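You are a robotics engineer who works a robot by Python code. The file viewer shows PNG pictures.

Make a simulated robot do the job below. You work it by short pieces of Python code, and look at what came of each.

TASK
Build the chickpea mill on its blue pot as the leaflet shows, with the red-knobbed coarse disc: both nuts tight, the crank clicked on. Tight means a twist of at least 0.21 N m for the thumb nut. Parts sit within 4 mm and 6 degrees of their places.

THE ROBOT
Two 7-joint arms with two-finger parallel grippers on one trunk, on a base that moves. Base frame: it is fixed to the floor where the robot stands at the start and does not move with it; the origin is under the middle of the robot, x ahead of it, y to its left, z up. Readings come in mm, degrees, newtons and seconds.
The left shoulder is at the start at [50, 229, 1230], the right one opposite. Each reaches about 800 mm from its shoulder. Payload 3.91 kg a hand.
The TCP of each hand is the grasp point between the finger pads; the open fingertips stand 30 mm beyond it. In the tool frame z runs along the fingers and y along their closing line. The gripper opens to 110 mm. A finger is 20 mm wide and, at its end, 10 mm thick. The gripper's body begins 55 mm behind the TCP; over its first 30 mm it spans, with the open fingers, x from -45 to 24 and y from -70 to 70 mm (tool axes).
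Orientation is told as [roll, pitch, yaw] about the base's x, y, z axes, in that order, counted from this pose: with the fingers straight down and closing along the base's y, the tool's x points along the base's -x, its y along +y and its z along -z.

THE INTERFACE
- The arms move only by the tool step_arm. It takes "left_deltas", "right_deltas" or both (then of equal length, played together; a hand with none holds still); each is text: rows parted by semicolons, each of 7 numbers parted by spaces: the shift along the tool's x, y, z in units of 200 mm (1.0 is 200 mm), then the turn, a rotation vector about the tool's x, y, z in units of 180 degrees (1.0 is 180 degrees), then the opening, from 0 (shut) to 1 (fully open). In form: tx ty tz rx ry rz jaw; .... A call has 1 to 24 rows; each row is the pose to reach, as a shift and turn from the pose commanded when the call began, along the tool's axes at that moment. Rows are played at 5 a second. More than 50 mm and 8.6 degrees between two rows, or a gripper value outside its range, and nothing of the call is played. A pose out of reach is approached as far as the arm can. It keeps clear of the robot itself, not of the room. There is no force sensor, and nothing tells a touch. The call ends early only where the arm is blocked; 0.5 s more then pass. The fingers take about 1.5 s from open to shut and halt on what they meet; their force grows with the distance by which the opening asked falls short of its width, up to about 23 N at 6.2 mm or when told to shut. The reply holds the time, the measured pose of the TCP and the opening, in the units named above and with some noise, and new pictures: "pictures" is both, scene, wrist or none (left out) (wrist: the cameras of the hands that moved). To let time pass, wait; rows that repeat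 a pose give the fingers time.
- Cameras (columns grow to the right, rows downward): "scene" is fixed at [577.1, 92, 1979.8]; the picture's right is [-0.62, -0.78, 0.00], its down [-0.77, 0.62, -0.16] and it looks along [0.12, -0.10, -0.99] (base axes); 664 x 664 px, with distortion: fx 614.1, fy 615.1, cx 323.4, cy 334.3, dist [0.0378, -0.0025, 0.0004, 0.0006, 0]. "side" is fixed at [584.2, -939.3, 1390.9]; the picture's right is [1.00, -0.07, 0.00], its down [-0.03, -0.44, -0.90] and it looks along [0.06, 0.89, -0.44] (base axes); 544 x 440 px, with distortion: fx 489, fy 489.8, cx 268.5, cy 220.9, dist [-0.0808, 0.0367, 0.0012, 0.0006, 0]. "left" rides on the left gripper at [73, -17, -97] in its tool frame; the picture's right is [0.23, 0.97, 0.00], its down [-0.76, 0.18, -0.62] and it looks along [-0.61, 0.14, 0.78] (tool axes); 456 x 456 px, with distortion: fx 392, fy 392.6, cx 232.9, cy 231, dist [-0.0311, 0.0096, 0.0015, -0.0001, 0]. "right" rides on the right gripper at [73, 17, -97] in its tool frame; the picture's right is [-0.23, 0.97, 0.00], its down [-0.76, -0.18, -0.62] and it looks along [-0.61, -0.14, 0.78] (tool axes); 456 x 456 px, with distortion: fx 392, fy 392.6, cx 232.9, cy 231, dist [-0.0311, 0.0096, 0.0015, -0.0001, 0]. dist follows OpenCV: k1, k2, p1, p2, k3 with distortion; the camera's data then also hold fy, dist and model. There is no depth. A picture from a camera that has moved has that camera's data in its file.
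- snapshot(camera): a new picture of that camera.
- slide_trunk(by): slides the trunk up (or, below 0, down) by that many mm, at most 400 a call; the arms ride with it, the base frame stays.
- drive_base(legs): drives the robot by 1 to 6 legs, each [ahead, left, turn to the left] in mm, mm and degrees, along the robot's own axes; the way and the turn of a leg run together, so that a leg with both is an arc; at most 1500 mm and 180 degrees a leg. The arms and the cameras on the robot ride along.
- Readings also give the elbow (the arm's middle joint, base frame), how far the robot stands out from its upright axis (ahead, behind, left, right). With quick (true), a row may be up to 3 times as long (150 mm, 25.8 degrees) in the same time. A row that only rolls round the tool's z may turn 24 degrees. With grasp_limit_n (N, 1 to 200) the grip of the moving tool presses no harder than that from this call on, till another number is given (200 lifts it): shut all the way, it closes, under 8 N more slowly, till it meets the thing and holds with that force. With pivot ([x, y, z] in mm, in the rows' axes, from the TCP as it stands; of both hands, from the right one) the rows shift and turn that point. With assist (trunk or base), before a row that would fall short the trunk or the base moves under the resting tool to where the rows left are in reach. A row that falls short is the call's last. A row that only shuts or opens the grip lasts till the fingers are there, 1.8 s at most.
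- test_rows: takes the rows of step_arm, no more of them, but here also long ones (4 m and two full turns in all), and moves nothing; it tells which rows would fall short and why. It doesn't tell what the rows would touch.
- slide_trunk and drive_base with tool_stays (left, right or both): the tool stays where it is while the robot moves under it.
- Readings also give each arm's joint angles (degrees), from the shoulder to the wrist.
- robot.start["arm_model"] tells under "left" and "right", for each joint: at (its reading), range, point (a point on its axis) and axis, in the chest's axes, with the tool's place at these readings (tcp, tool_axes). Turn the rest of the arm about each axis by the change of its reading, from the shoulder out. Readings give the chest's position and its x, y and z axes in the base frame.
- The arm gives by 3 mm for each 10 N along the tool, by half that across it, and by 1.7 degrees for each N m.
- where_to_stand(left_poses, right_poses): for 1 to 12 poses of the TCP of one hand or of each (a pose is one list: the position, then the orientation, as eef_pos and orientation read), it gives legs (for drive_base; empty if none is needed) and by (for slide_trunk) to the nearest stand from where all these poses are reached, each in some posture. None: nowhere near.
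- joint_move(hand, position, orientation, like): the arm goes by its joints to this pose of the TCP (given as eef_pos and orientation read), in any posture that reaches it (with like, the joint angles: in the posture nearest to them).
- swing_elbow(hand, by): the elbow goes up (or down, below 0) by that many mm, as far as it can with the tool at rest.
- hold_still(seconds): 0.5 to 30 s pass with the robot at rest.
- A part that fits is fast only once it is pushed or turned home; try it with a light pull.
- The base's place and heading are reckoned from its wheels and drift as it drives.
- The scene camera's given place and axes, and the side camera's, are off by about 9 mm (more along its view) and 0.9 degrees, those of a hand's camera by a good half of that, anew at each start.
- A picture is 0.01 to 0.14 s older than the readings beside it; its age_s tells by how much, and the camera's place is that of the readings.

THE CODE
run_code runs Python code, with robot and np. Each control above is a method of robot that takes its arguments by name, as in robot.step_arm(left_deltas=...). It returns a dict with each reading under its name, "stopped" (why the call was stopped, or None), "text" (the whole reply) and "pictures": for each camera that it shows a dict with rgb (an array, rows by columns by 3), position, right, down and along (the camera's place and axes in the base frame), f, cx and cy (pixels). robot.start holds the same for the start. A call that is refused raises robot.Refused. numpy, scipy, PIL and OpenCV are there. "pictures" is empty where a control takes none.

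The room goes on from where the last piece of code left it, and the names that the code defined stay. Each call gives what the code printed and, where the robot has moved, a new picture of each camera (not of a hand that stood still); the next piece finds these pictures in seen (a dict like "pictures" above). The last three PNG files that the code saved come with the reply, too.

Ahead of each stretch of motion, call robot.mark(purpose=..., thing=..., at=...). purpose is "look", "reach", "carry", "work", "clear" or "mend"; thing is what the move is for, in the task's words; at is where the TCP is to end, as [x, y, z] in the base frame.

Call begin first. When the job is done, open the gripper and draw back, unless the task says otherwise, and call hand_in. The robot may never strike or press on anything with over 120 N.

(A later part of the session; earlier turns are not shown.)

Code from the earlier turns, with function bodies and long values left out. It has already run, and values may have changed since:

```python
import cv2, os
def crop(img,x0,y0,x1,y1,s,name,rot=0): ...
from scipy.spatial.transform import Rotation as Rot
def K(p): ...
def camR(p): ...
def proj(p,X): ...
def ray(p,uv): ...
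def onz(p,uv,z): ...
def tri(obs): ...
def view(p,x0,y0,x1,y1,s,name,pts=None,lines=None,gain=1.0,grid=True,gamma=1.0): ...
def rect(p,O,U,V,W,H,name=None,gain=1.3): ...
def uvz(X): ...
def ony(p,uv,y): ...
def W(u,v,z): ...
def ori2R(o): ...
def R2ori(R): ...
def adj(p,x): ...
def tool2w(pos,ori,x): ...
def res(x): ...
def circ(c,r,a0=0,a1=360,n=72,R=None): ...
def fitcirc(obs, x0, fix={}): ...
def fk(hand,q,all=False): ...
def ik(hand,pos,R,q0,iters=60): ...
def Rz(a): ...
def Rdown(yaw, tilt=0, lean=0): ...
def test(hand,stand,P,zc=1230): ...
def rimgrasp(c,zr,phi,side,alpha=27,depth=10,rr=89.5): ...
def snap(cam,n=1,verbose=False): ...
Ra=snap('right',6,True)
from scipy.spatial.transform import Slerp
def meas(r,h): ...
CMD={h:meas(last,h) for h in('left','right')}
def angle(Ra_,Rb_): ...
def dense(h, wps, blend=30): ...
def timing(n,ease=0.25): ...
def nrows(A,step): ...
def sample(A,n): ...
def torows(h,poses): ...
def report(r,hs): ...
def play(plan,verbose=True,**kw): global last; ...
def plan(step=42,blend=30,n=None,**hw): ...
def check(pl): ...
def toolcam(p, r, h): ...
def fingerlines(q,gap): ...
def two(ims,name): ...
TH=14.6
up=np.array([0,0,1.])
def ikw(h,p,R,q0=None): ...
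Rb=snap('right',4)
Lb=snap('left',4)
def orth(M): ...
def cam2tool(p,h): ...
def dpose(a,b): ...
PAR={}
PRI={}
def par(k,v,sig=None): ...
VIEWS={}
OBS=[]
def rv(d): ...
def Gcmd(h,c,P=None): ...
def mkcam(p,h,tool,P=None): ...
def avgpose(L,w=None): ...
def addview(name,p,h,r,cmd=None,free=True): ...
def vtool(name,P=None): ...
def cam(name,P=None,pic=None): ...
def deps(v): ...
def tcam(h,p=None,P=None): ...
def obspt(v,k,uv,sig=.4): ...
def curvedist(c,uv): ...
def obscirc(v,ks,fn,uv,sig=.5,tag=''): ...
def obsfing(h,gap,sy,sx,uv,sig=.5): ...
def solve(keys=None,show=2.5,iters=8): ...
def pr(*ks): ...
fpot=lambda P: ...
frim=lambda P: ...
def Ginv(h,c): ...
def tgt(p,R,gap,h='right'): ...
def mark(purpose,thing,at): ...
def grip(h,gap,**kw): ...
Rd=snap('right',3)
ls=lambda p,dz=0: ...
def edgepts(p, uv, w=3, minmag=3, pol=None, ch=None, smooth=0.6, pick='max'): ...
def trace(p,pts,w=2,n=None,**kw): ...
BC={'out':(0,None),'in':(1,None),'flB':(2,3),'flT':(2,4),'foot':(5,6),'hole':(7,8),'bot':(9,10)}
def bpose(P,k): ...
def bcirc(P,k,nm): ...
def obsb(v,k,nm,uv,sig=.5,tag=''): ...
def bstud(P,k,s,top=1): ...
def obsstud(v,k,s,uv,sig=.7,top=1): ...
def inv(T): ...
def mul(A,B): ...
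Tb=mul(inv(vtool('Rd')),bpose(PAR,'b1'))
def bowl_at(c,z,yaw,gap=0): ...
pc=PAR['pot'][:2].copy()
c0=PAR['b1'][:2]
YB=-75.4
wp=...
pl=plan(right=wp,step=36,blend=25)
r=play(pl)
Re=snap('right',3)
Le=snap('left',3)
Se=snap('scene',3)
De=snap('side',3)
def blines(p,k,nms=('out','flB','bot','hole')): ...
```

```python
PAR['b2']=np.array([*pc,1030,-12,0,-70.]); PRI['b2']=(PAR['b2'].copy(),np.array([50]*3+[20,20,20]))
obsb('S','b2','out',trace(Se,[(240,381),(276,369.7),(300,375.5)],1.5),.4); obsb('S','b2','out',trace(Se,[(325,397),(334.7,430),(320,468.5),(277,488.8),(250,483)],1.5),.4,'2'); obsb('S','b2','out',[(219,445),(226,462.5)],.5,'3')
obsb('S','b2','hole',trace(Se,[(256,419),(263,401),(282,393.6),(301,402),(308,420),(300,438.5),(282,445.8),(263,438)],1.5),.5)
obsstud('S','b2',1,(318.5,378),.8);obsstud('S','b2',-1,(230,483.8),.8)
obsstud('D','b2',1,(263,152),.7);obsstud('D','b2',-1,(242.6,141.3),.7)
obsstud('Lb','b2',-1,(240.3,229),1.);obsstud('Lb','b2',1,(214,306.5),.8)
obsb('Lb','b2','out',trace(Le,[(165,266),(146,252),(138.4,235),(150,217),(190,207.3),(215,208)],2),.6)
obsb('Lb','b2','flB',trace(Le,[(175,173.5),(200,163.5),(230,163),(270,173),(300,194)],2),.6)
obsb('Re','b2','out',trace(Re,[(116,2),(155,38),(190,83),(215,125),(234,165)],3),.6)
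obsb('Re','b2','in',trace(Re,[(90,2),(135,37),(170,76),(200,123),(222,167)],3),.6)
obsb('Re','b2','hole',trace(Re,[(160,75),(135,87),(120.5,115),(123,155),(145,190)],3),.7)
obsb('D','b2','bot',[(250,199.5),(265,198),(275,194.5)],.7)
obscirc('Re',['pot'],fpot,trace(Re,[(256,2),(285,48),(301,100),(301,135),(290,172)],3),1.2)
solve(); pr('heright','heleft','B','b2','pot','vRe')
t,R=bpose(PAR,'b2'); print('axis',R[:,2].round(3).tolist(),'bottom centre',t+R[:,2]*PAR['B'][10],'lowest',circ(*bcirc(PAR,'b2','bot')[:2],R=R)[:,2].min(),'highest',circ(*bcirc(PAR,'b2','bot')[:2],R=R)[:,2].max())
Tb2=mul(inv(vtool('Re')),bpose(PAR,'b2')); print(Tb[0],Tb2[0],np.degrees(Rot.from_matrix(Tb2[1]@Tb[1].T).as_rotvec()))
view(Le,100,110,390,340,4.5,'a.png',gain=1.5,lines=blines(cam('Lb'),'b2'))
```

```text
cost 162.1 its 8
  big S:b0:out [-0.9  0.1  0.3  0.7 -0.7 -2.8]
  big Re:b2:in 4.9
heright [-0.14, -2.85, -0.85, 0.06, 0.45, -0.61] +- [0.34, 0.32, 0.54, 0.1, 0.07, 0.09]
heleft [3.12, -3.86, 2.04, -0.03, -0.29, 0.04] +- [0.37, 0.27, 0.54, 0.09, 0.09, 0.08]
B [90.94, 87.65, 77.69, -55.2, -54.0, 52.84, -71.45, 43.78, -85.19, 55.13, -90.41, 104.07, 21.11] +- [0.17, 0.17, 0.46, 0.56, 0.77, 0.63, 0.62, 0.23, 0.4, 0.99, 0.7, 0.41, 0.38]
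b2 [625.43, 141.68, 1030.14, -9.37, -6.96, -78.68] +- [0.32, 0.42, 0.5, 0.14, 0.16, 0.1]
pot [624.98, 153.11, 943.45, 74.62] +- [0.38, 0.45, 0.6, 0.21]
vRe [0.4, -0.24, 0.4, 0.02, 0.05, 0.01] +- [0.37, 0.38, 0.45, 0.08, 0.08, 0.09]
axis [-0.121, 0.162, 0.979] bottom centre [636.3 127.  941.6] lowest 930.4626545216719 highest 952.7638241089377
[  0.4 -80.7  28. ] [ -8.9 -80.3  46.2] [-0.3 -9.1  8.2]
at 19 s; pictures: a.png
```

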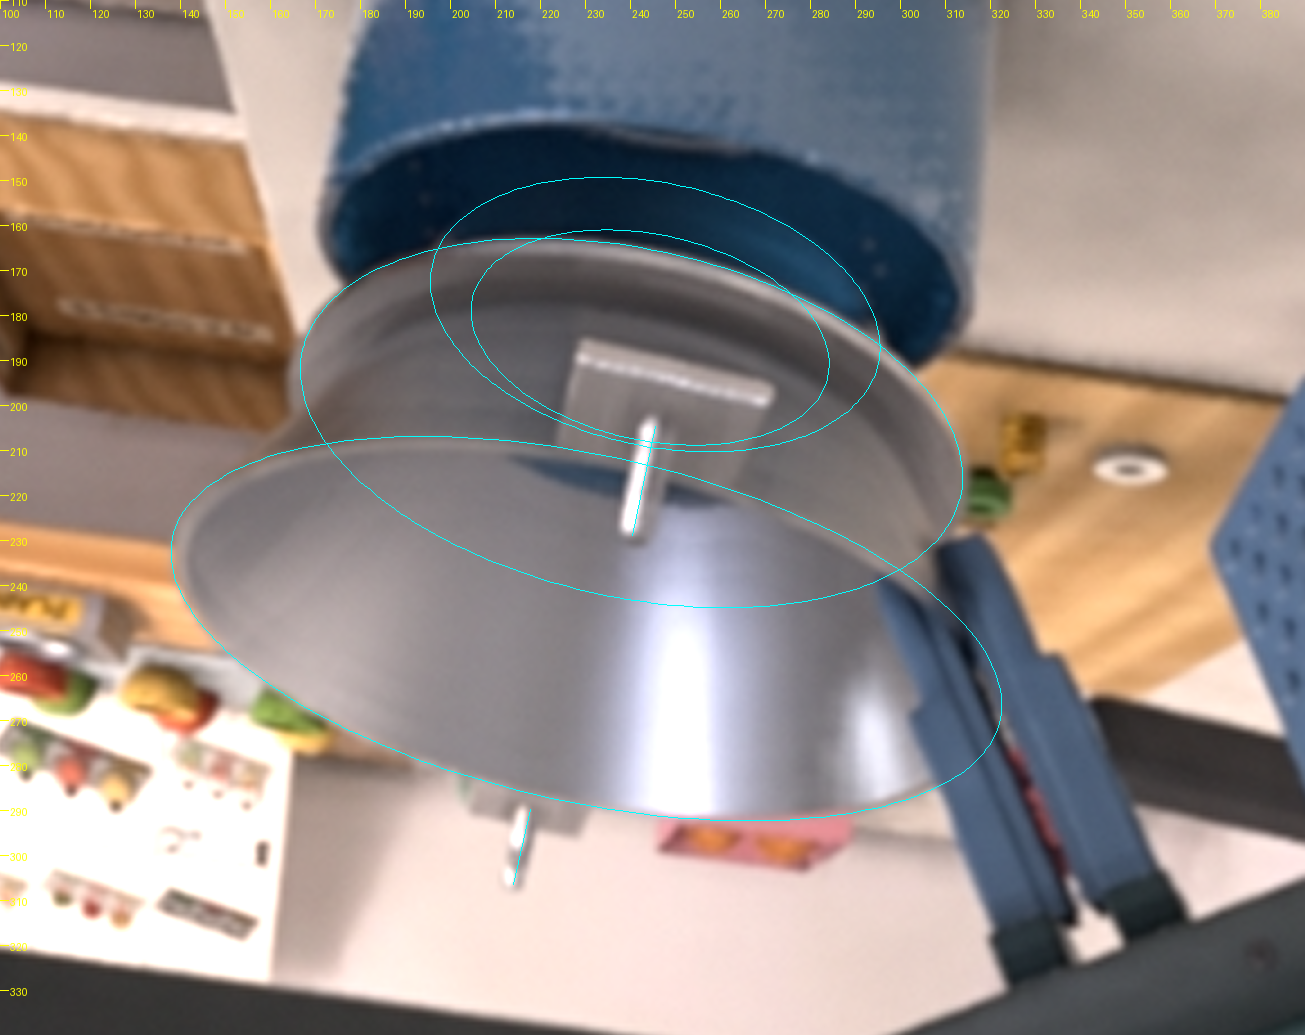

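```python
OBS[:]=[o for o in OBS if o[0]!='Re:b2:in']; solve(show=3)
Tb=mul(inv(vtool('Re')),bpose(PAR,'b2')); pc=PAR['pot'][:2].copy(); ZS=PAR['pot'][2]-PAR['B'][3]; print(pc,ZS)
wp=[bowl_at(pc,1030,-76),bowl_at(pc,ZS+4,YB)]
pl=plan(right=wp,step=12,blend=10); check(pl)
mark('carry','mill bowl',wp[-1][0]); r=play(pl)
Rf=snap('right',2); addview('Rf',Rf,'right',r,free=False); Lf=snap('left',3); Sf=snap('scene',3); Df=snap('side',2)
par('b3',[*pc,ZS+4,0,0,YB],[50]*3+[10,10,20])
view(Lf,120,110,370,300,5,'a.png',gain=1.5,lines=blines(cam('Lb'),'b3',('out','flB')))
view(Sf,205,360,350,510,7,'b.png',gain=1.3,lines=blines(cam('S'),'b3',('out','hole')))
```

```text
cost 113.2 its 8
[625.  153.1] 998.5350262419994
10 rows: every row is in reach
right pos [ 688.2  220.2 1011.8] ori [-25.4, 11.6, -47.4] gap 1.7 meas-cmd [ 0.2 -0.8  0.6] [0.14, 0.03, 0.06] q [91, -12, -105, 47, -57, 96, -61]
 t 21.4 chest [296.8, 8.4, 1230.9] stopped None
at 21 s; pictures: scene, right, side, a.png, b.png
```

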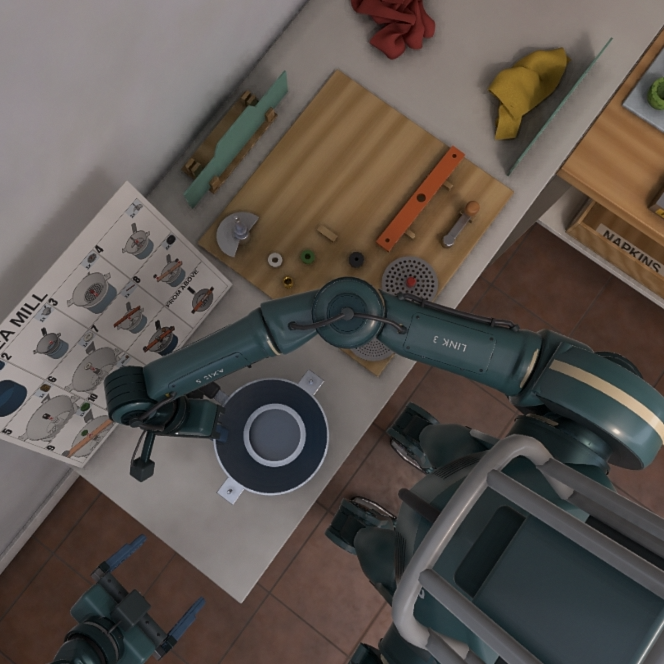

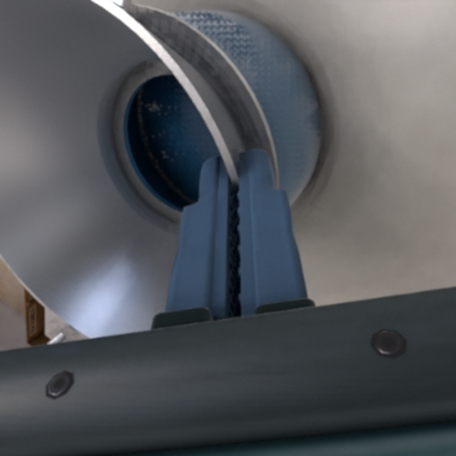

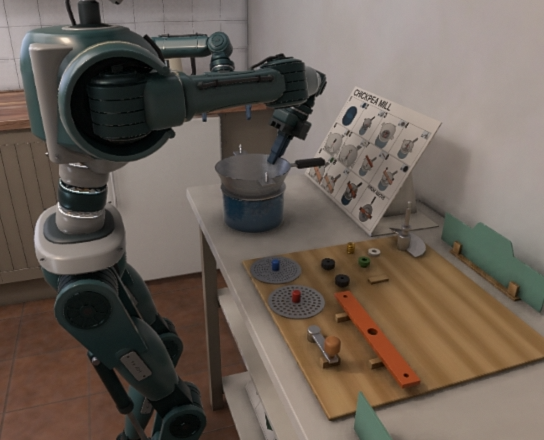

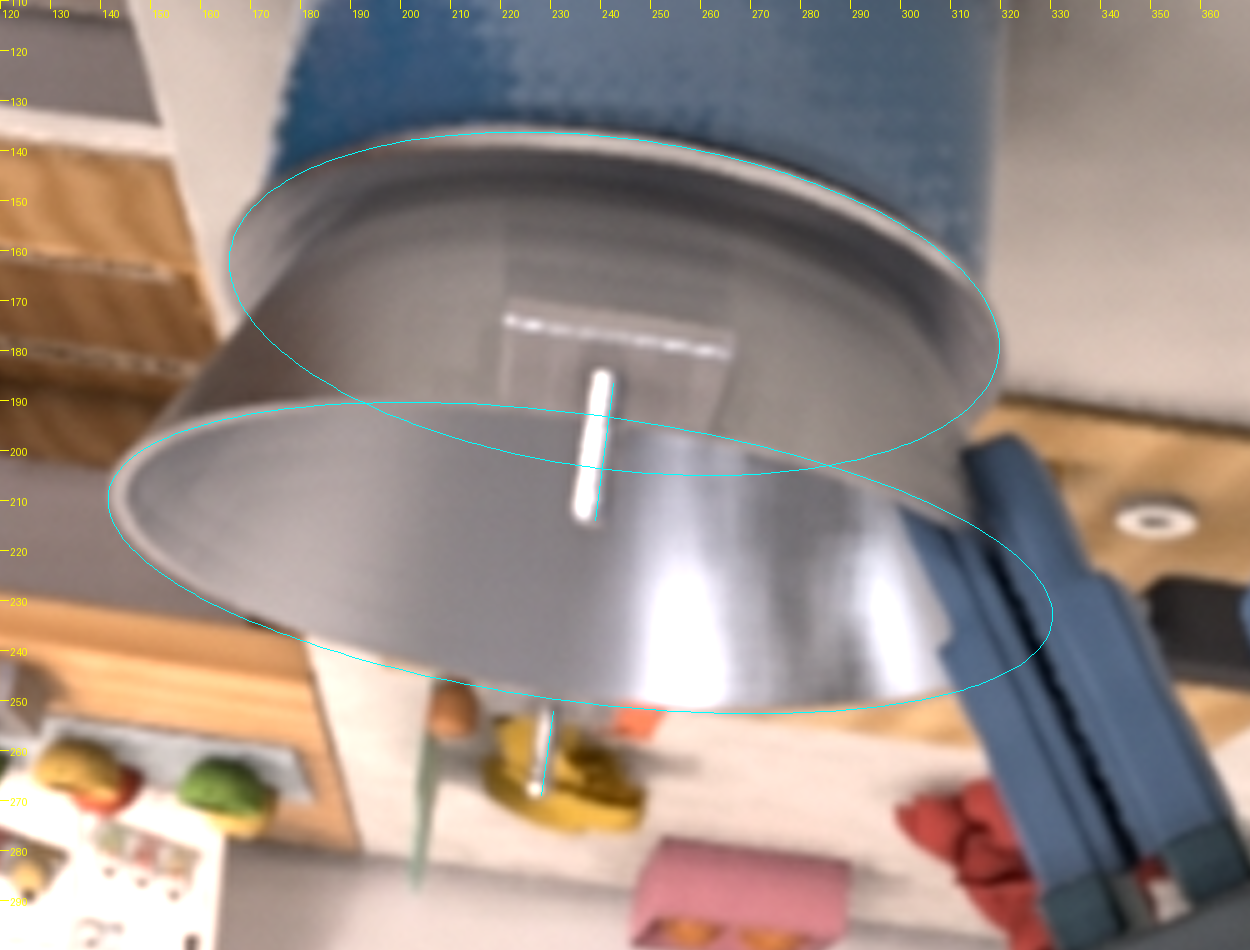

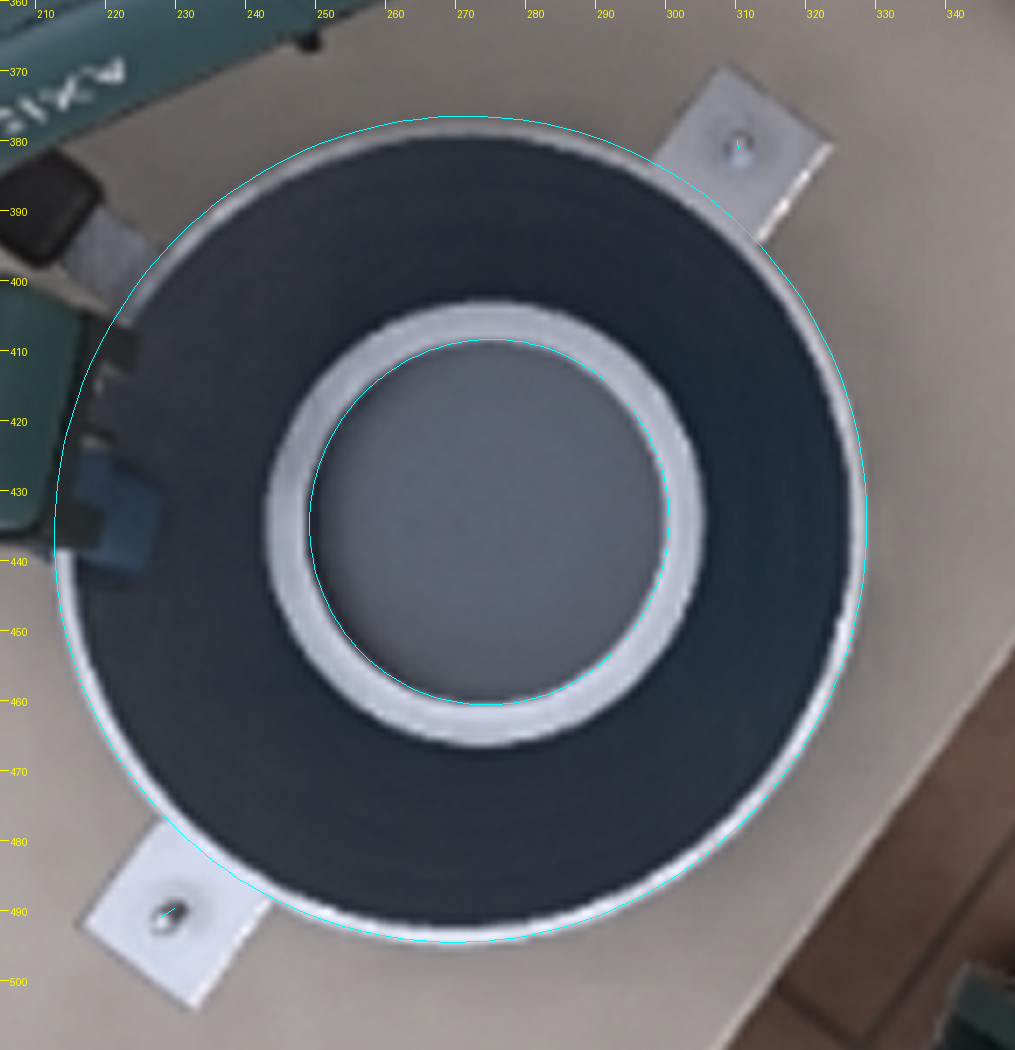

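```python
wp=[bowl_at(pc,ZS-0.3,YB)]
mark('carry','mill bowl',wp[-1][0]); r=play(plan(right=wp,n=2))
mark('clear','mill bowl',wp[-1][0]); r=grip('right',26)
Lg=snap('left',3); Sg=snap('scene',3)
par('b4',[*pc,ZS,0,0,YB],[50]*3+[.1,.1,20])
view(Lg,120,110,370,300,5,'a.png',gain=1.5,lines=blines(cam('Lb'),'b4',('out','flB')))
view(Sg,205,360,350,510,7,'b.png',gain=1.3,lines=blines(cam('S'),'b4',('out','hole')))
```

```text
right pos [ 688.6  220.3 1008.2] ori [-25.6, 11.8, -47.5] gap 1.7 meas-cmd [ 0.6 -0.7  1.3] [0.16, 0.3, -0.0] q [90, -12, -105, 46, -57, 96, -62]
 t 22.2 chest [296.7, 8.5, 1230.9] stopped None
right pos [ 688.6  220.3 1008.1] ori [-25.7, 11.2, -47.5] gap 25.8 meas-cmd [ 0.6 -0.7  1.2] [-0.35, -0.03, 0.02] q [90, -12, -105, 46, -57, 96, -62]
 t 23.0 chest [296.5, 8.4, 1230.9] stopped None
at 23 s; pictures: scene, right, side, a.png, b.png
```

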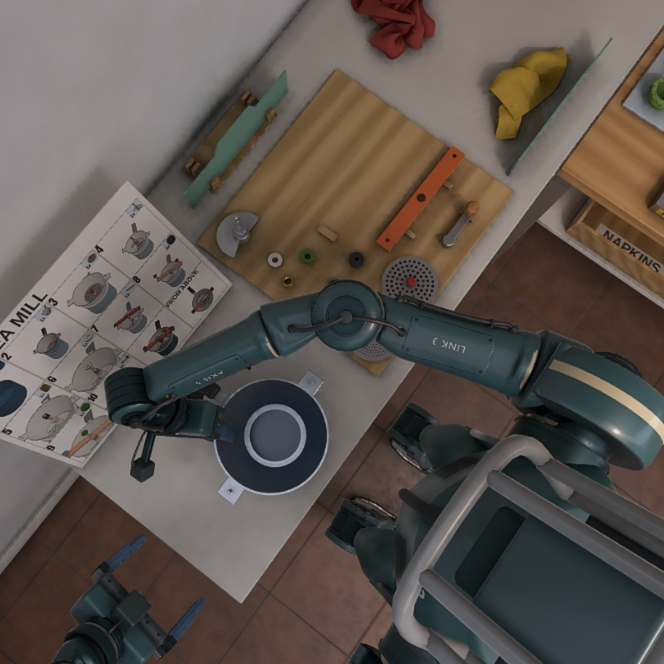

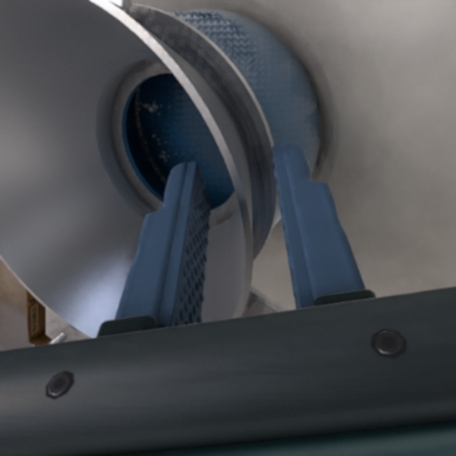

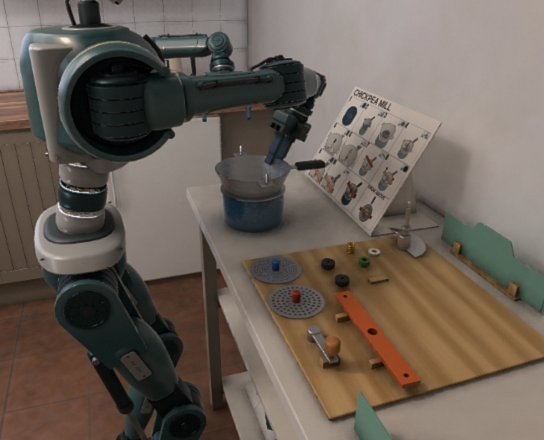

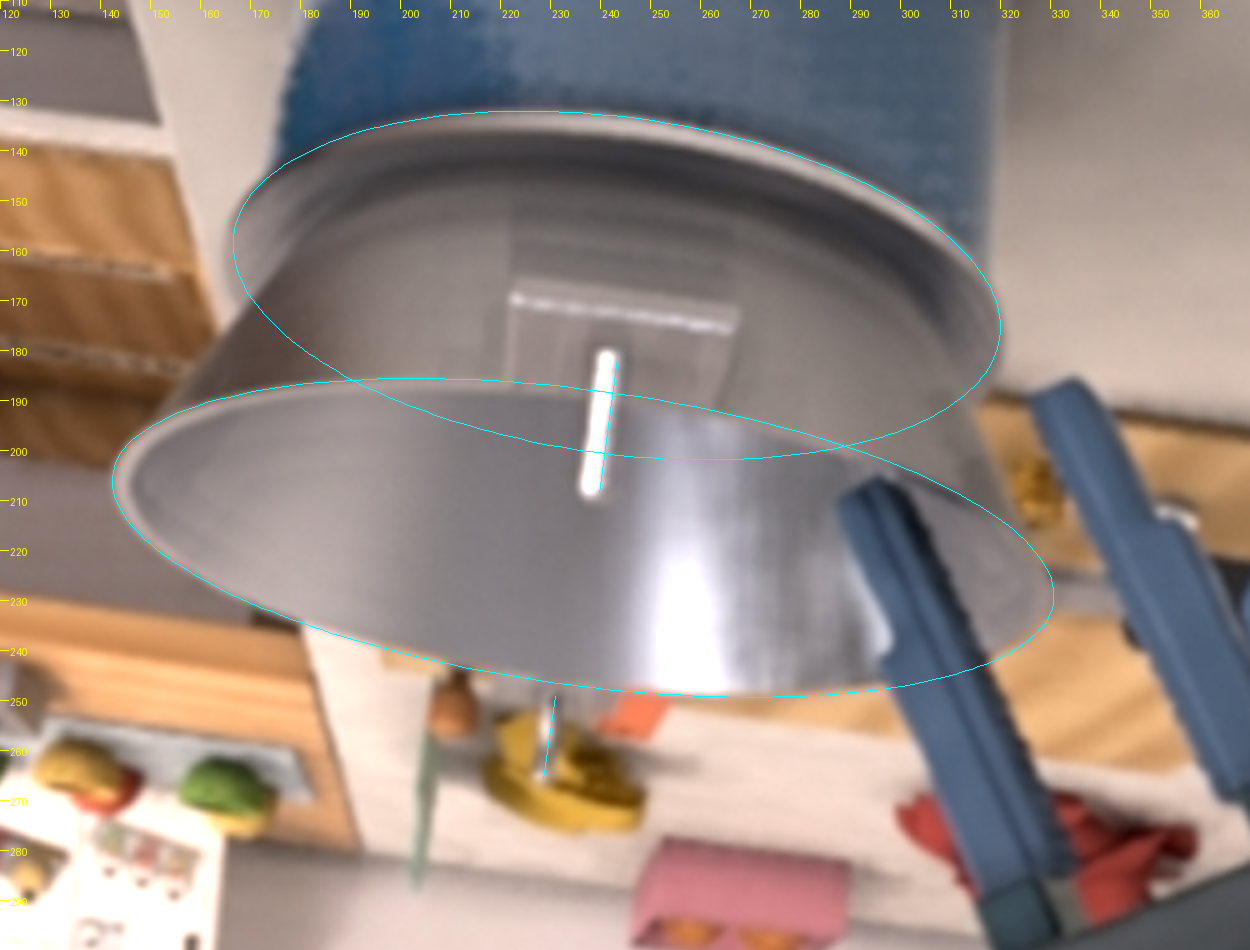

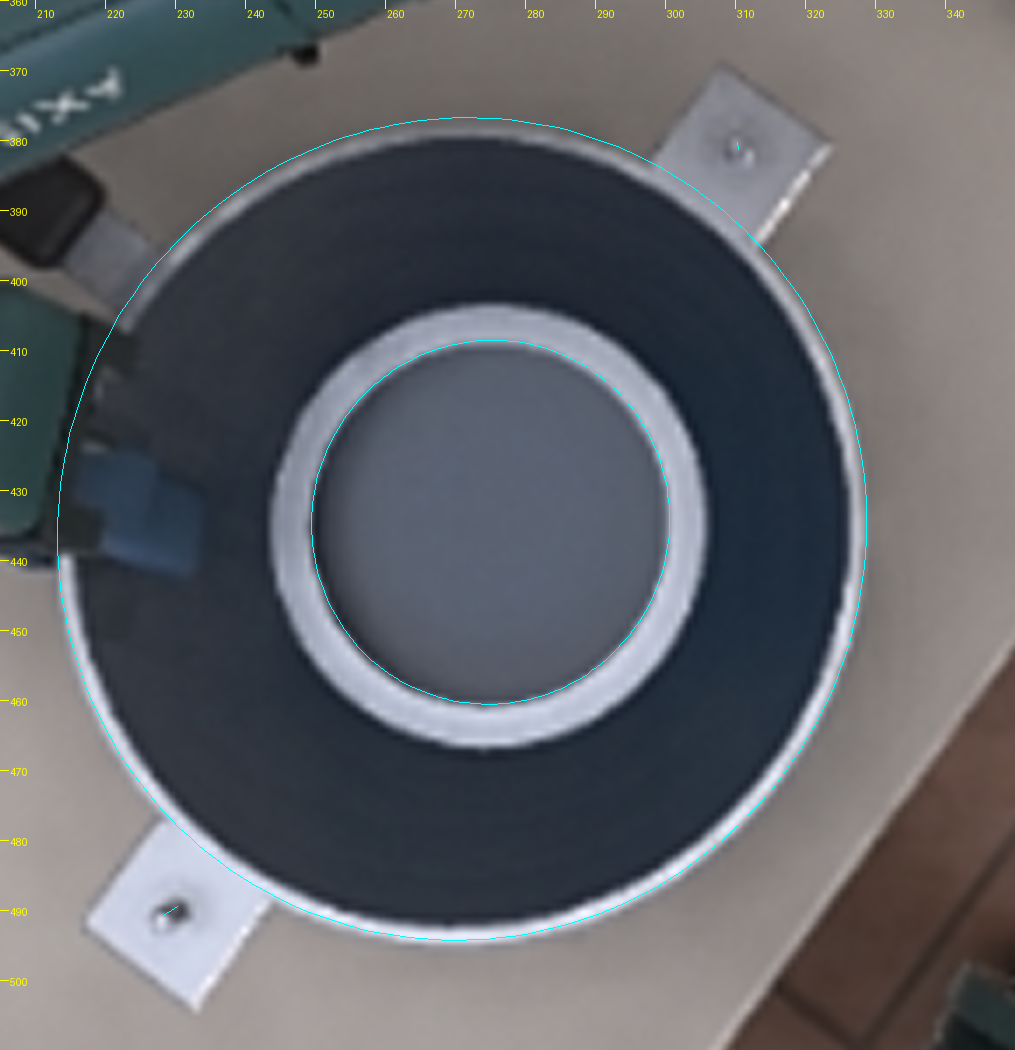

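```python
Rg=snap('right',3); addview('Rg',Rg,'right',r)
Rv=Rdown(TH); p0,R0_=Gcmd('right',CMD['right']); red=PAR['red'].copy()
def slerp(A,B,t): return Slerp([0,1],Rot.from_matrix([A,B]))(t).as_matrix()
pre=np.array([red[0],red[1],945.])
wp=[tgt(p0-22*R0_[:,2]+5*up,slerp(R0_,Rv,.03),26),tgt(p0+np.array([0,-8,62]),slerp(R0_,Rv,.2),28),tgt(np.array([690,60,1085.]),slerp(R0_,Rv,.65),32),tgt(pre+np.array([0,70,85]),Rv,36),tgt(pre,Rv,36)]
pl=plan(right=wp,step=42,blend=22); check(pl)
mark('reach','red-knobbed disc',pre); r=play(pl)
Rh=snap('right',3); addview('Rh',Rh,'right',r); Sh=snap('scene',4); Lh=snap('left',4)
view(Rh,60,0,400,260,4,'a.png',gain=1.2,pts=proj(cam('Rh'),[PAR[k] for k in('red','nutB','barL','nutA')]))
view(Rg,0,0,340,345,3.5,'b.png',gain=1.4,lines=blines(cam('Rg'),'b4',('out','in','flT','hole')))
```

```text
17 rows: every row is in reach
right pos [ 686.5 -209.   945.2] ori [-0.1, -0.1, 14.9] gap 35.7 meas-cmd [-1.3 -0.3  0. ] [-0.0, -0.07, 0.27] q [93, 81, -114, 131, -104, 74, -127]
 t 26.9 chest [296.5, 8.4, 1230.7] stopped None
at 27 s; pictures: scene, right, side, a.png, b.png
```

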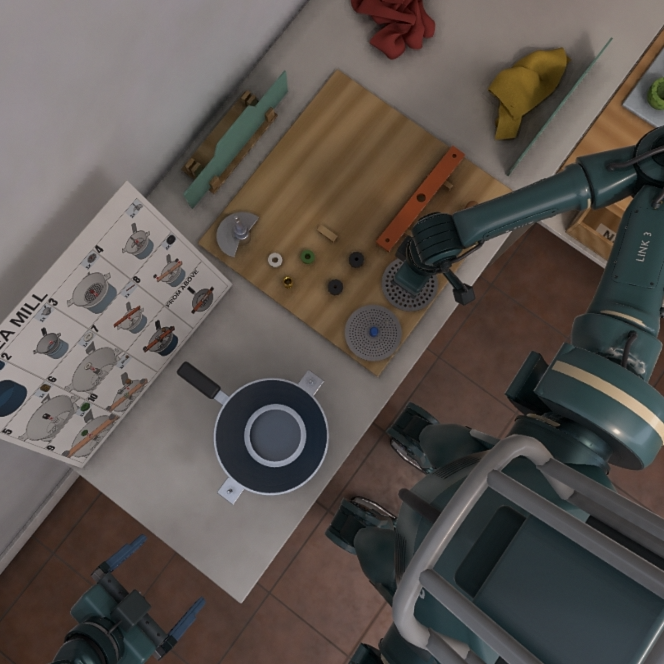

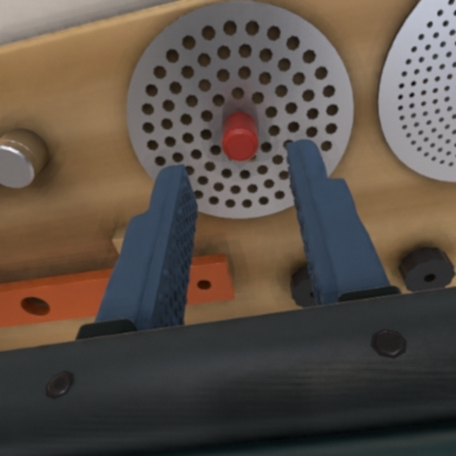

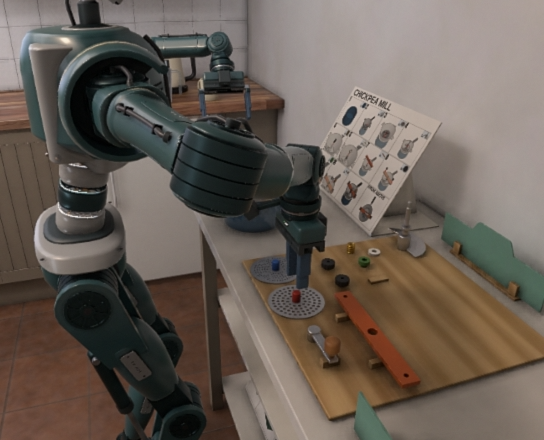

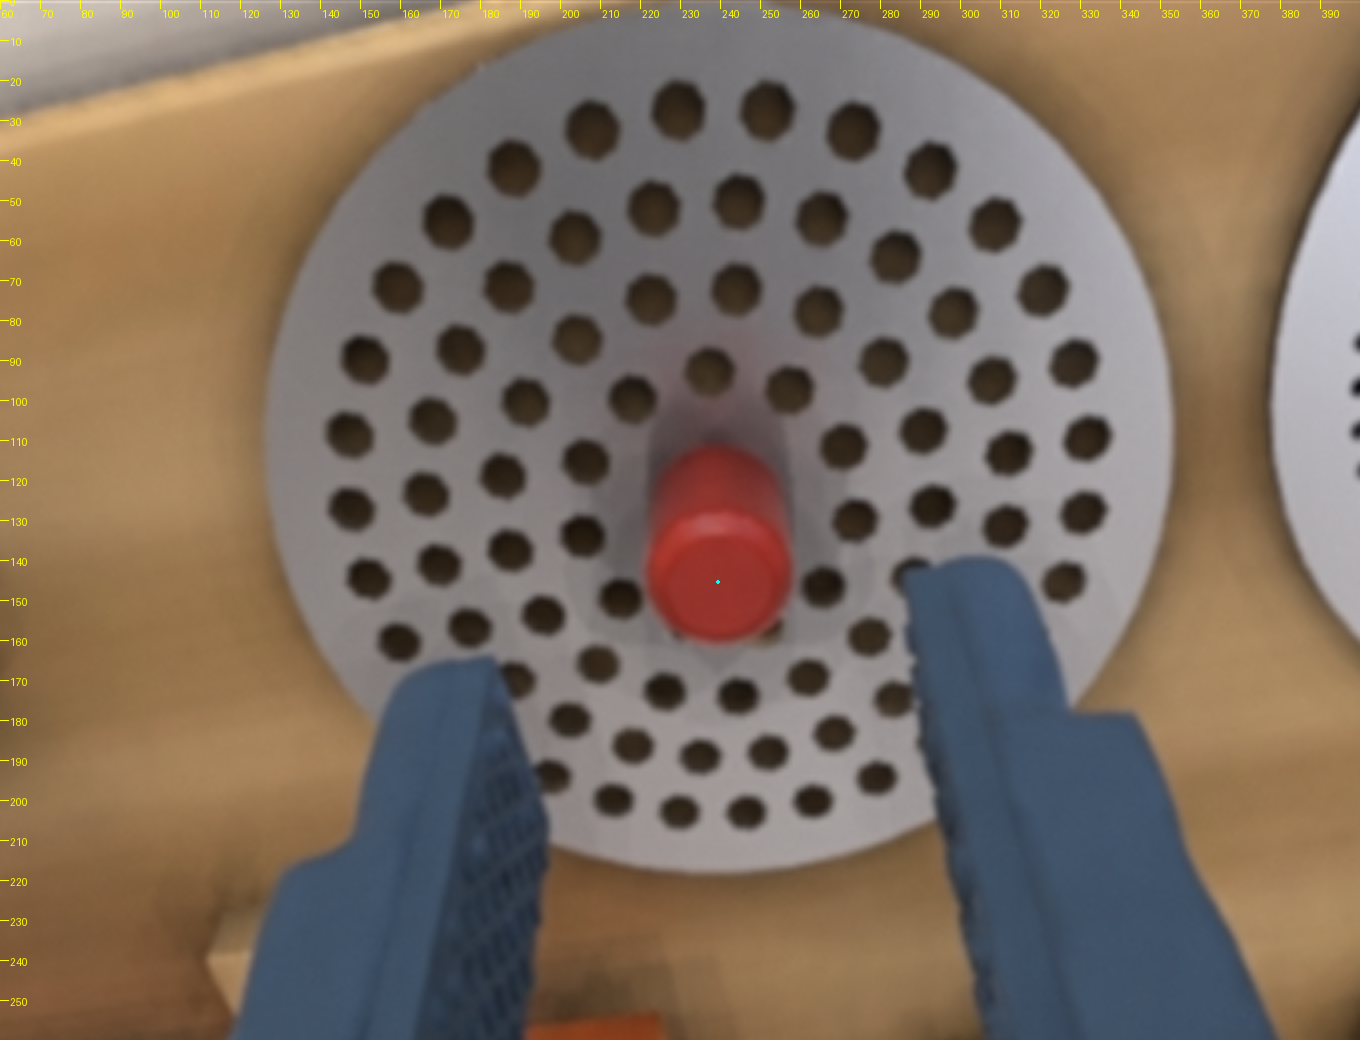

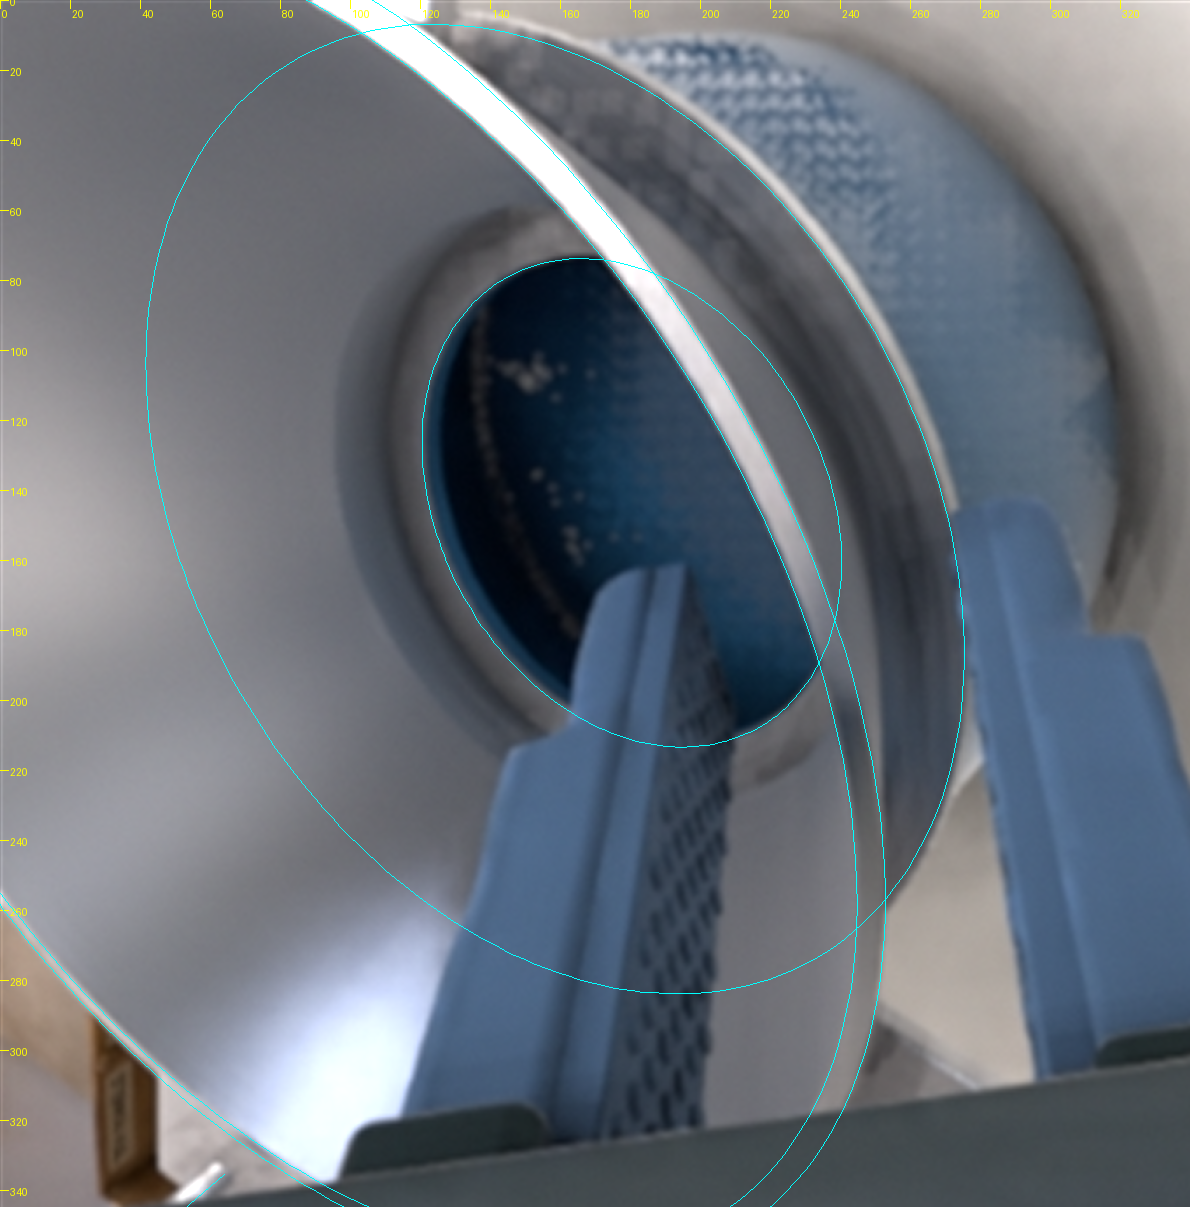

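```python
def ellc(p,uv,r,w=2,**kw):
    # centre of a small round edge near uv (r: radius or (rx,ry))
    rx,ry=(r,r) if np.isscalar(r) else r; a=np.linspace(0,2*np.pi,33)
    e=edgepts(p,np.c_[uv[0]+rx*np.cos(a),uv[1]+ry*np.sin(a)],w,**kw)
    (x,y),(A_,B_),an=cv2.fitEllipse(e.astype(np.float32)); return np.array([x,y]),(round(A_,1),round(B_,1))
def shift(a,b,box):
    x0,y0,x1,y1=box; A_=a['f32'][y0:y1,x0:x1].mean(2).astype(np.float32);B_=b['f32'][y0:y1,x0:x1].mean(2).astype(np.float32)
    M=np.eye(2,3,dtype=np.float32); cc,M=cv2.findTransformECC(A_,B_,M,cv2.MOTION_TRANSLATION,(3,100,1e-5)); return M[:,2].round(2).tolist(),round(cc,3)
print('left cam drift',shift(Lb,Lh,(50,230,130,300)),shift(Lb,Lh,(110,5,200,100)),shift(Lb,Lh,(170,50,330,120)))
for k,uv,rr in(('barL',(204,284.5),(7,4.7)),('barC',(35,306),(14,9)),('nutA',(430,277.5),(5.5,4))):
    c,s=ellc(Rh,uv,rr,3); print(k,c,s,proj(cam('Rh'),PAR[k])); obspt('Rh',k,c,.4)
obspt('Rh','red',np.array((239.3,146.7)),.7)
par('disc',[688,-209,868.5,52.4]); fd=lambda P:(P['disc'][:3],P['disc'][3])
def arc(v,p,c,r_,a0,a1,w=2,R=None,n=None,**kw): return edgepts(p,proj(cam(v) if isinstance(v,str) else v,circ(c,r_,a0,a1,n or max(5,int(abs(a1-a0)/5)),R)),w,**kw)
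obscirc('Rh',['disc'],fd,np.vstack([trace(Rh,[(150,178),(130,138),(126.5,105),(137,62),(165,29)],2),trace(Rh,[(290,11),(325,39),(348,78),(353.3,112),(346,150),(330,177)],2),trace(Rh,[(200,213),(240,218),(290,206)],2)]),.4)
obscirc('Ra',['disc'],fd,trace(Ra,[(61,10),(68,43),(92,74),(135,89),(175,72),(192,30)],2),.5)
obscirc('S',['disc'],fd,[(409,255.3),(381,283),(437.7,283),(409,310.8)]); obscirc('D',['disc'],fd,[(267.6,301),(324.8,301.5),(296,284.5),(296,317.5)],.7)
OBS.append(('knobdisc',['disc','red'],lambda P:(P['disc'][:2]-P['red'][:2])/.1))
def autob(v,p,k,nm,a0,a1,sig=.4,w=1.5,**kw):
    c,r_,R=bcirc(PAR,k,nm); e=arc(v,p,c,r_,a0,a1,w,R,**kw); obsb(v,k,nm,e,sig,'%d'%a0); return e
E=[autob('S',Sh,'b4','out',15,75,.3,ch=[.33]*3,pick='near'),autob('S',Sh,'b4','out',105,165,.3,pick='near'),autob('S',Sh,'b4','out',195,345,.3,pick='near'),autob('S',Sh,'b4','hole',0,360,.3)]
EL=[autob('Lb',Lh,'b4','out',210,340,.5,pick='near'),autob('Lb',Lh,'b4','out',20,100,.5,pick='near'),autob('Lb',Lh,'b4','flB',110,250,.5,pick='near')]
ER=[trace(Rg,[(154,40),(190,83),(220,130),(240,180),(251,235)],2),trace(Rg,[(92,2),(135,37),(170,72),(200,118),(225,168)],2),trace(Rg,[(160,74),(135,87),(120.5,120),(128,165),(158,200)],2),trace(Rg,[(2,260),(25,287),(55,315),(85,336)],2)]
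for e,nm,tg in zip(ER,('out','in','hole','out'),'abcd'): obsb('Rg','b4',nm,e,.7,tg)
OBS.append(('seat',['b4','B','pot'],lambda P:np.array([(P['b4'][2]+P['B'][3]-P['pot'][2])/.4])))
solve(show=3); pr('heright','heleft','Gright','B','b4','pot','disc','red','vRh','vRg','vLb','barL','barC','nutA','board_NR')
view(Sh,205,360,350,510,7,'a.png',gain=1.3,pts=np.vstack(E))
view(Lh,120,110,370,300,5,'b.png',gain=1.3,pts=np.vstack(EL),lines=blines(cam('Lb'),'b4',()))
```

```text
left cam drift ([-0.14000000059604645, 0.05000000074505806], 0.998) ([-0.550000011920929, -0.1599999964237213], 0.997) ([0.20000000298023224, -0.23999999463558197], 0.981)
barL [203.7 284.4] (9.3, 13.5) [[202.9 284.2]]
barC [ 35.  305.8] (17.0, 29.9) [[ 35.5 305.8]]
nutA [429.2 277.5] (7.0, 11.4) [[426.9 277.2]]
cost 175.1 its 8
heright [-0.03, -2.73, -0.81, 0.1, 0.41, -0.59] +- [0.26, 0.17, 0.52, 0.06, 0.08, 0.06]
heleft [3.29, -3.77, 2.08, -0.02, -0.34, 0.09] +- [0.35, 0.25, 0.5, 0.08, 0.08, 0.08]
Gright [-0.44, -0.21, 0.08, 0.03, 0.03, 0.0] +- [0.32, 0.33, 0.33, 0.05, 0.05, 0.05]
B [90.75, 87.59, 77.79, -54.79, -53.33, 52.67, -71.24, 43.67, -84.97, 55.2, -89.95, 103.93, 21.33] +- [0.13, 0.14, 0.3, 0.33, 0.61, 0.63, 0.6, 0.15, 0.3, 0.99, 0.68, 0.4, 0.37]
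b4 [624.59, 153.56, 998.33, 0.01, 0.06, -89.35] +- [0.24, 0.34, 0.43, 0.08, 0.07, 1.88]
pot [625.06, 152.86, 943.63, 74.58] +- [0.35, 0.39, 0.51, 0.21]
disc [687.34, -208.79, 870.07, 52.19] +- [0.41, 0.34, 0.73, 0.17]
red [687.36, -208.79, 888.59] +- [0.41, 0.35, 0.63]
vRh [0.63, -0.06, -0.33, -0.02, 0.02, -0.08] +- [0.31, 0.32, 0.35, 0.06, 0.07, 0.07]
vRg [-0.34, 0.02, -0.19, 0.11, 0.05, 0.0] +- [0.3, 0.32, 0.34, 0.07, 0.07, 0.07]
vLb [0.31, 0.1, 0.3, -0.04, 0.01, -0.02] +- [0.32, 0.39, 0.37, 0.07, 0.07, 0.06]
barL [774.34, -224.7, 887.17] +- [0.47, 0.37, 0.6]
barC [797.68, -326.39, 887.17] +- [0.54, 0.49, 0.61]
nutA [767.16, -95.58, 883.03] +- [0.42, 0.37, 0.58]
board_NR [700.99, -477.96, 866.57] +- [1.02, 1.18, 0.89]
at 27 s; pictures: a.png, b.png
```

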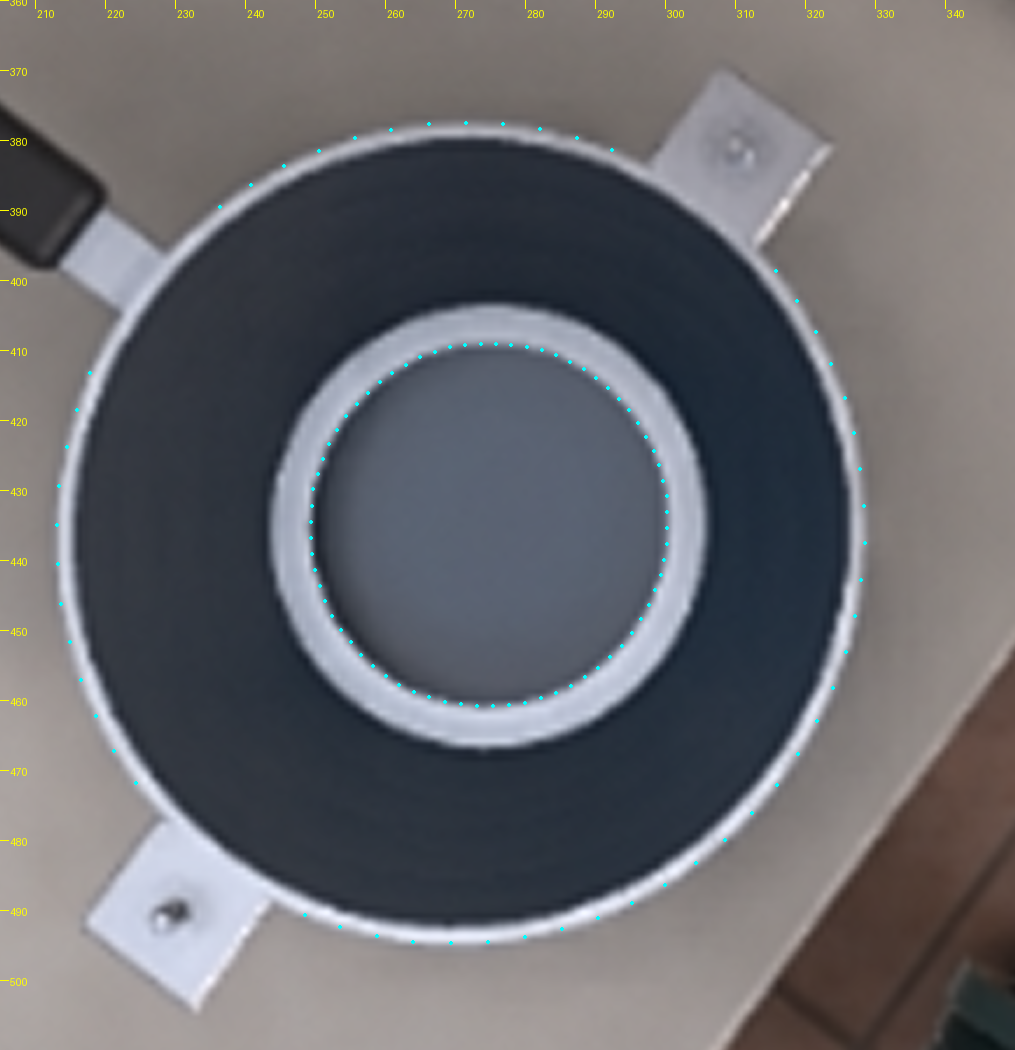

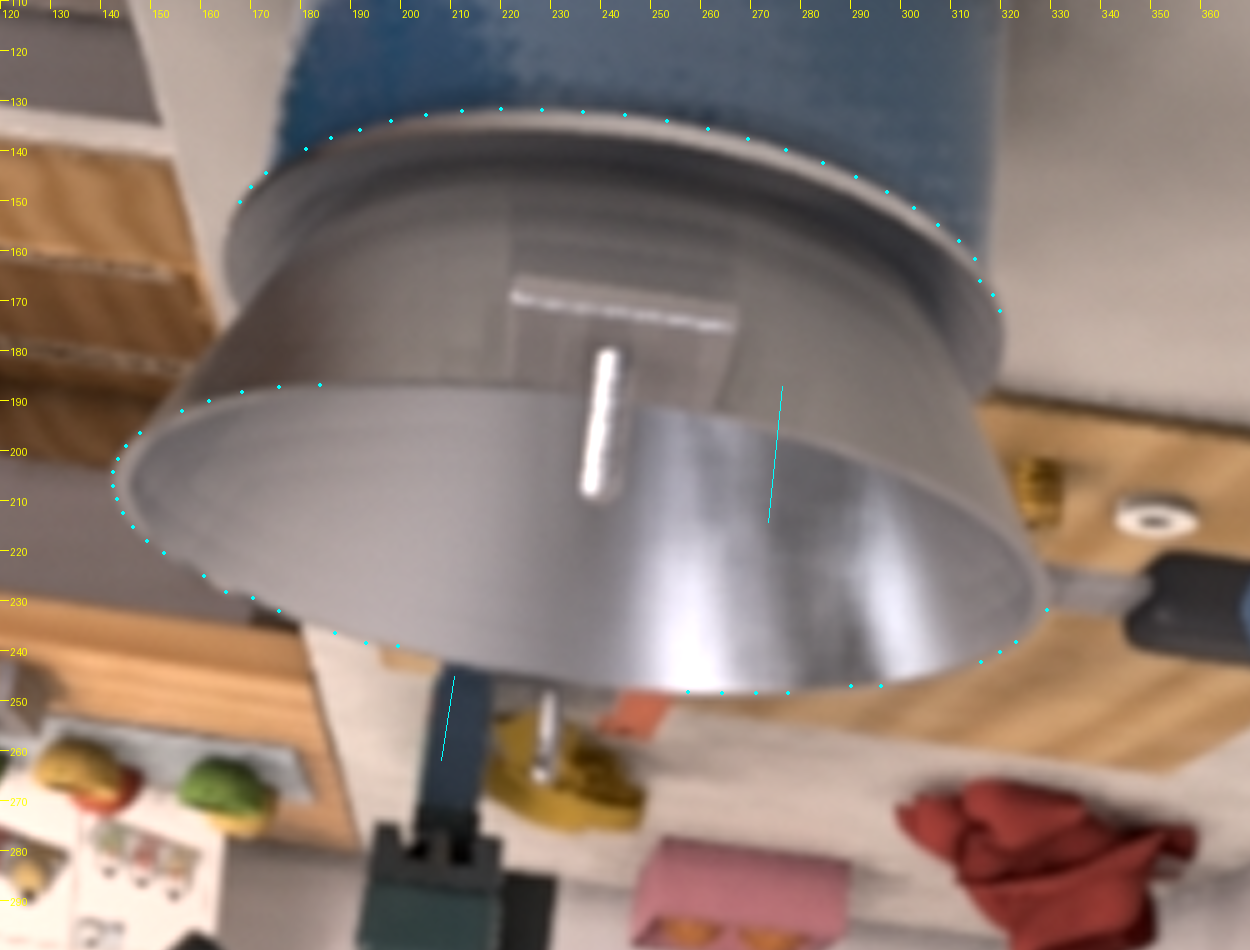

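```python
par('lug',[119,15],[2,1])
def blug(P,k,s,t_): t,R=bpose(P,k); return t+R@np.array([s*P['lug'][0],t_*P['lug'][1],0])
def obslug(v,k,s,t_,uv,sig=.5): OBS.append((v+':'+k+':lug',deps(v)+[k,'B','lug'],lambda P:(proj(cam(v,P),blug(P,k,s,t_))[0]-np.array(uv))/sig))
PAR['b4'][5]=YB
for s_,t_,uv in((1,1,(308.3,369.3)),(1,-1,(324,380.7)),(-1,1,(216.5,491.8)),(-1,-1,(233,504.2))): obslug('S','b4',s_,t_,uv,.4)
obslug('Lb','b4',-1,-1,(221.6,169.2),.7);obslug('Lb','b4',-1,1,(267,175.6),.7);obsstud('Lb','b4',-1,(240.0,208.3),.7);obsstud('Lb','b4',1,(228.6,265.5),.6)
solve(show=3); pr('b4','lug','B')
dc=PAR['disc'][:2].copy(); g=np.array([*dc,905.])
mark('reach','red-knobbed disc',g); r=play(plan(right=[tgt(g,Rv,26)],step=16))
r=grip('right',0); Ri=snap('right',2); addview('Ri',Ri,'right',r,free=False)
bc=PAR['b4'][:2].copy()
if 9<r['right_finger_gap']<16:
    end=np.array([*bc,975.])
    wp=[tgt(np.array([*dc,960.]),Rv,0),tgt(np.array([*(dc+(bc-dc)*.25),1062.]),Rv,0),tgt(np.array([*(dc+(bc-dc)*.55),1084.]),Rv,0),tgt(np.array([*bc,1080.]),Rv,0),tgt(end,Rv,0)]
    pl=plan(right=wp,step=34,blend=28); check(pl); mark('carry','red-knobbed disc',end); r=play(pl)
    Rj=snap('right',3); addview('Rj',Rj,'right',r); Lj=snap('left',2)
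    view(Rj,0,0,456,345,3,'a.png',gain=1.4,lines=blines(cam('Rj'),'b4',('out','foot'))+[proj(cam('Rj'),circ([*bc,975-35],52.2))])
```

```text
cost 180.6 its 8
b4 [624.58, 153.55, 998.31, 0.01, 0.05, -75.44] +- [0.26, 0.3, 0.42, 0.07, 0.07, 0.11]
lug [118.34, 15.75] +- [0.32, 0.24]
B [90.76, 87.6, 77.81, -54.75, -53.31, 52.67, -71.24, 43.67, -84.97, 55.21, -89.95, 103.95, 21.32] +- [0.11, 0.12, 0.29, 0.32, 0.61, 0.63, 0.6, 0.14, 0.29, 0.99, 0.67, 0.39, 0.29]
right pos [ 686.6 -209.2  903.9] ori [-0.2, -0.1, 14.6] gap 26.7 meas-cmd [-1.3 -0.5 -1.1] [-0.14, -0.12, 0.0] q [88, 78, -118, 127, -110, 67, -124]
 t 28.4 chest [296.5, 6.9, 1233.3] stopped None
right pos [ 686.7 -209.2  903.9] ori [-0.2, -0.1, 14.7] gap 15.1 meas-cmd [-1.2 -0.5 -1.1] [-0.14, -0.12, 0.1] q [88, 78, -118, 127, -110, 67, -124]
 t 28.9 chest [296.5, 6.9, 1233.3] stopped None
22 rows: every row is in reach
right pos [625.1 151.5 975.6] ori [-0.2, -0.1, 14.6] gap 15.1 meas-cmd [-0.  -2.2  0.9] [-0.14, -0.12, 0.0] q [96, 6, -107, 102, -88, 73, -83]
 t 33.8 chest [295.2, 6.4, 1229.4] stopped None
at 34 s; pictures: scene, right, side, a.png
```

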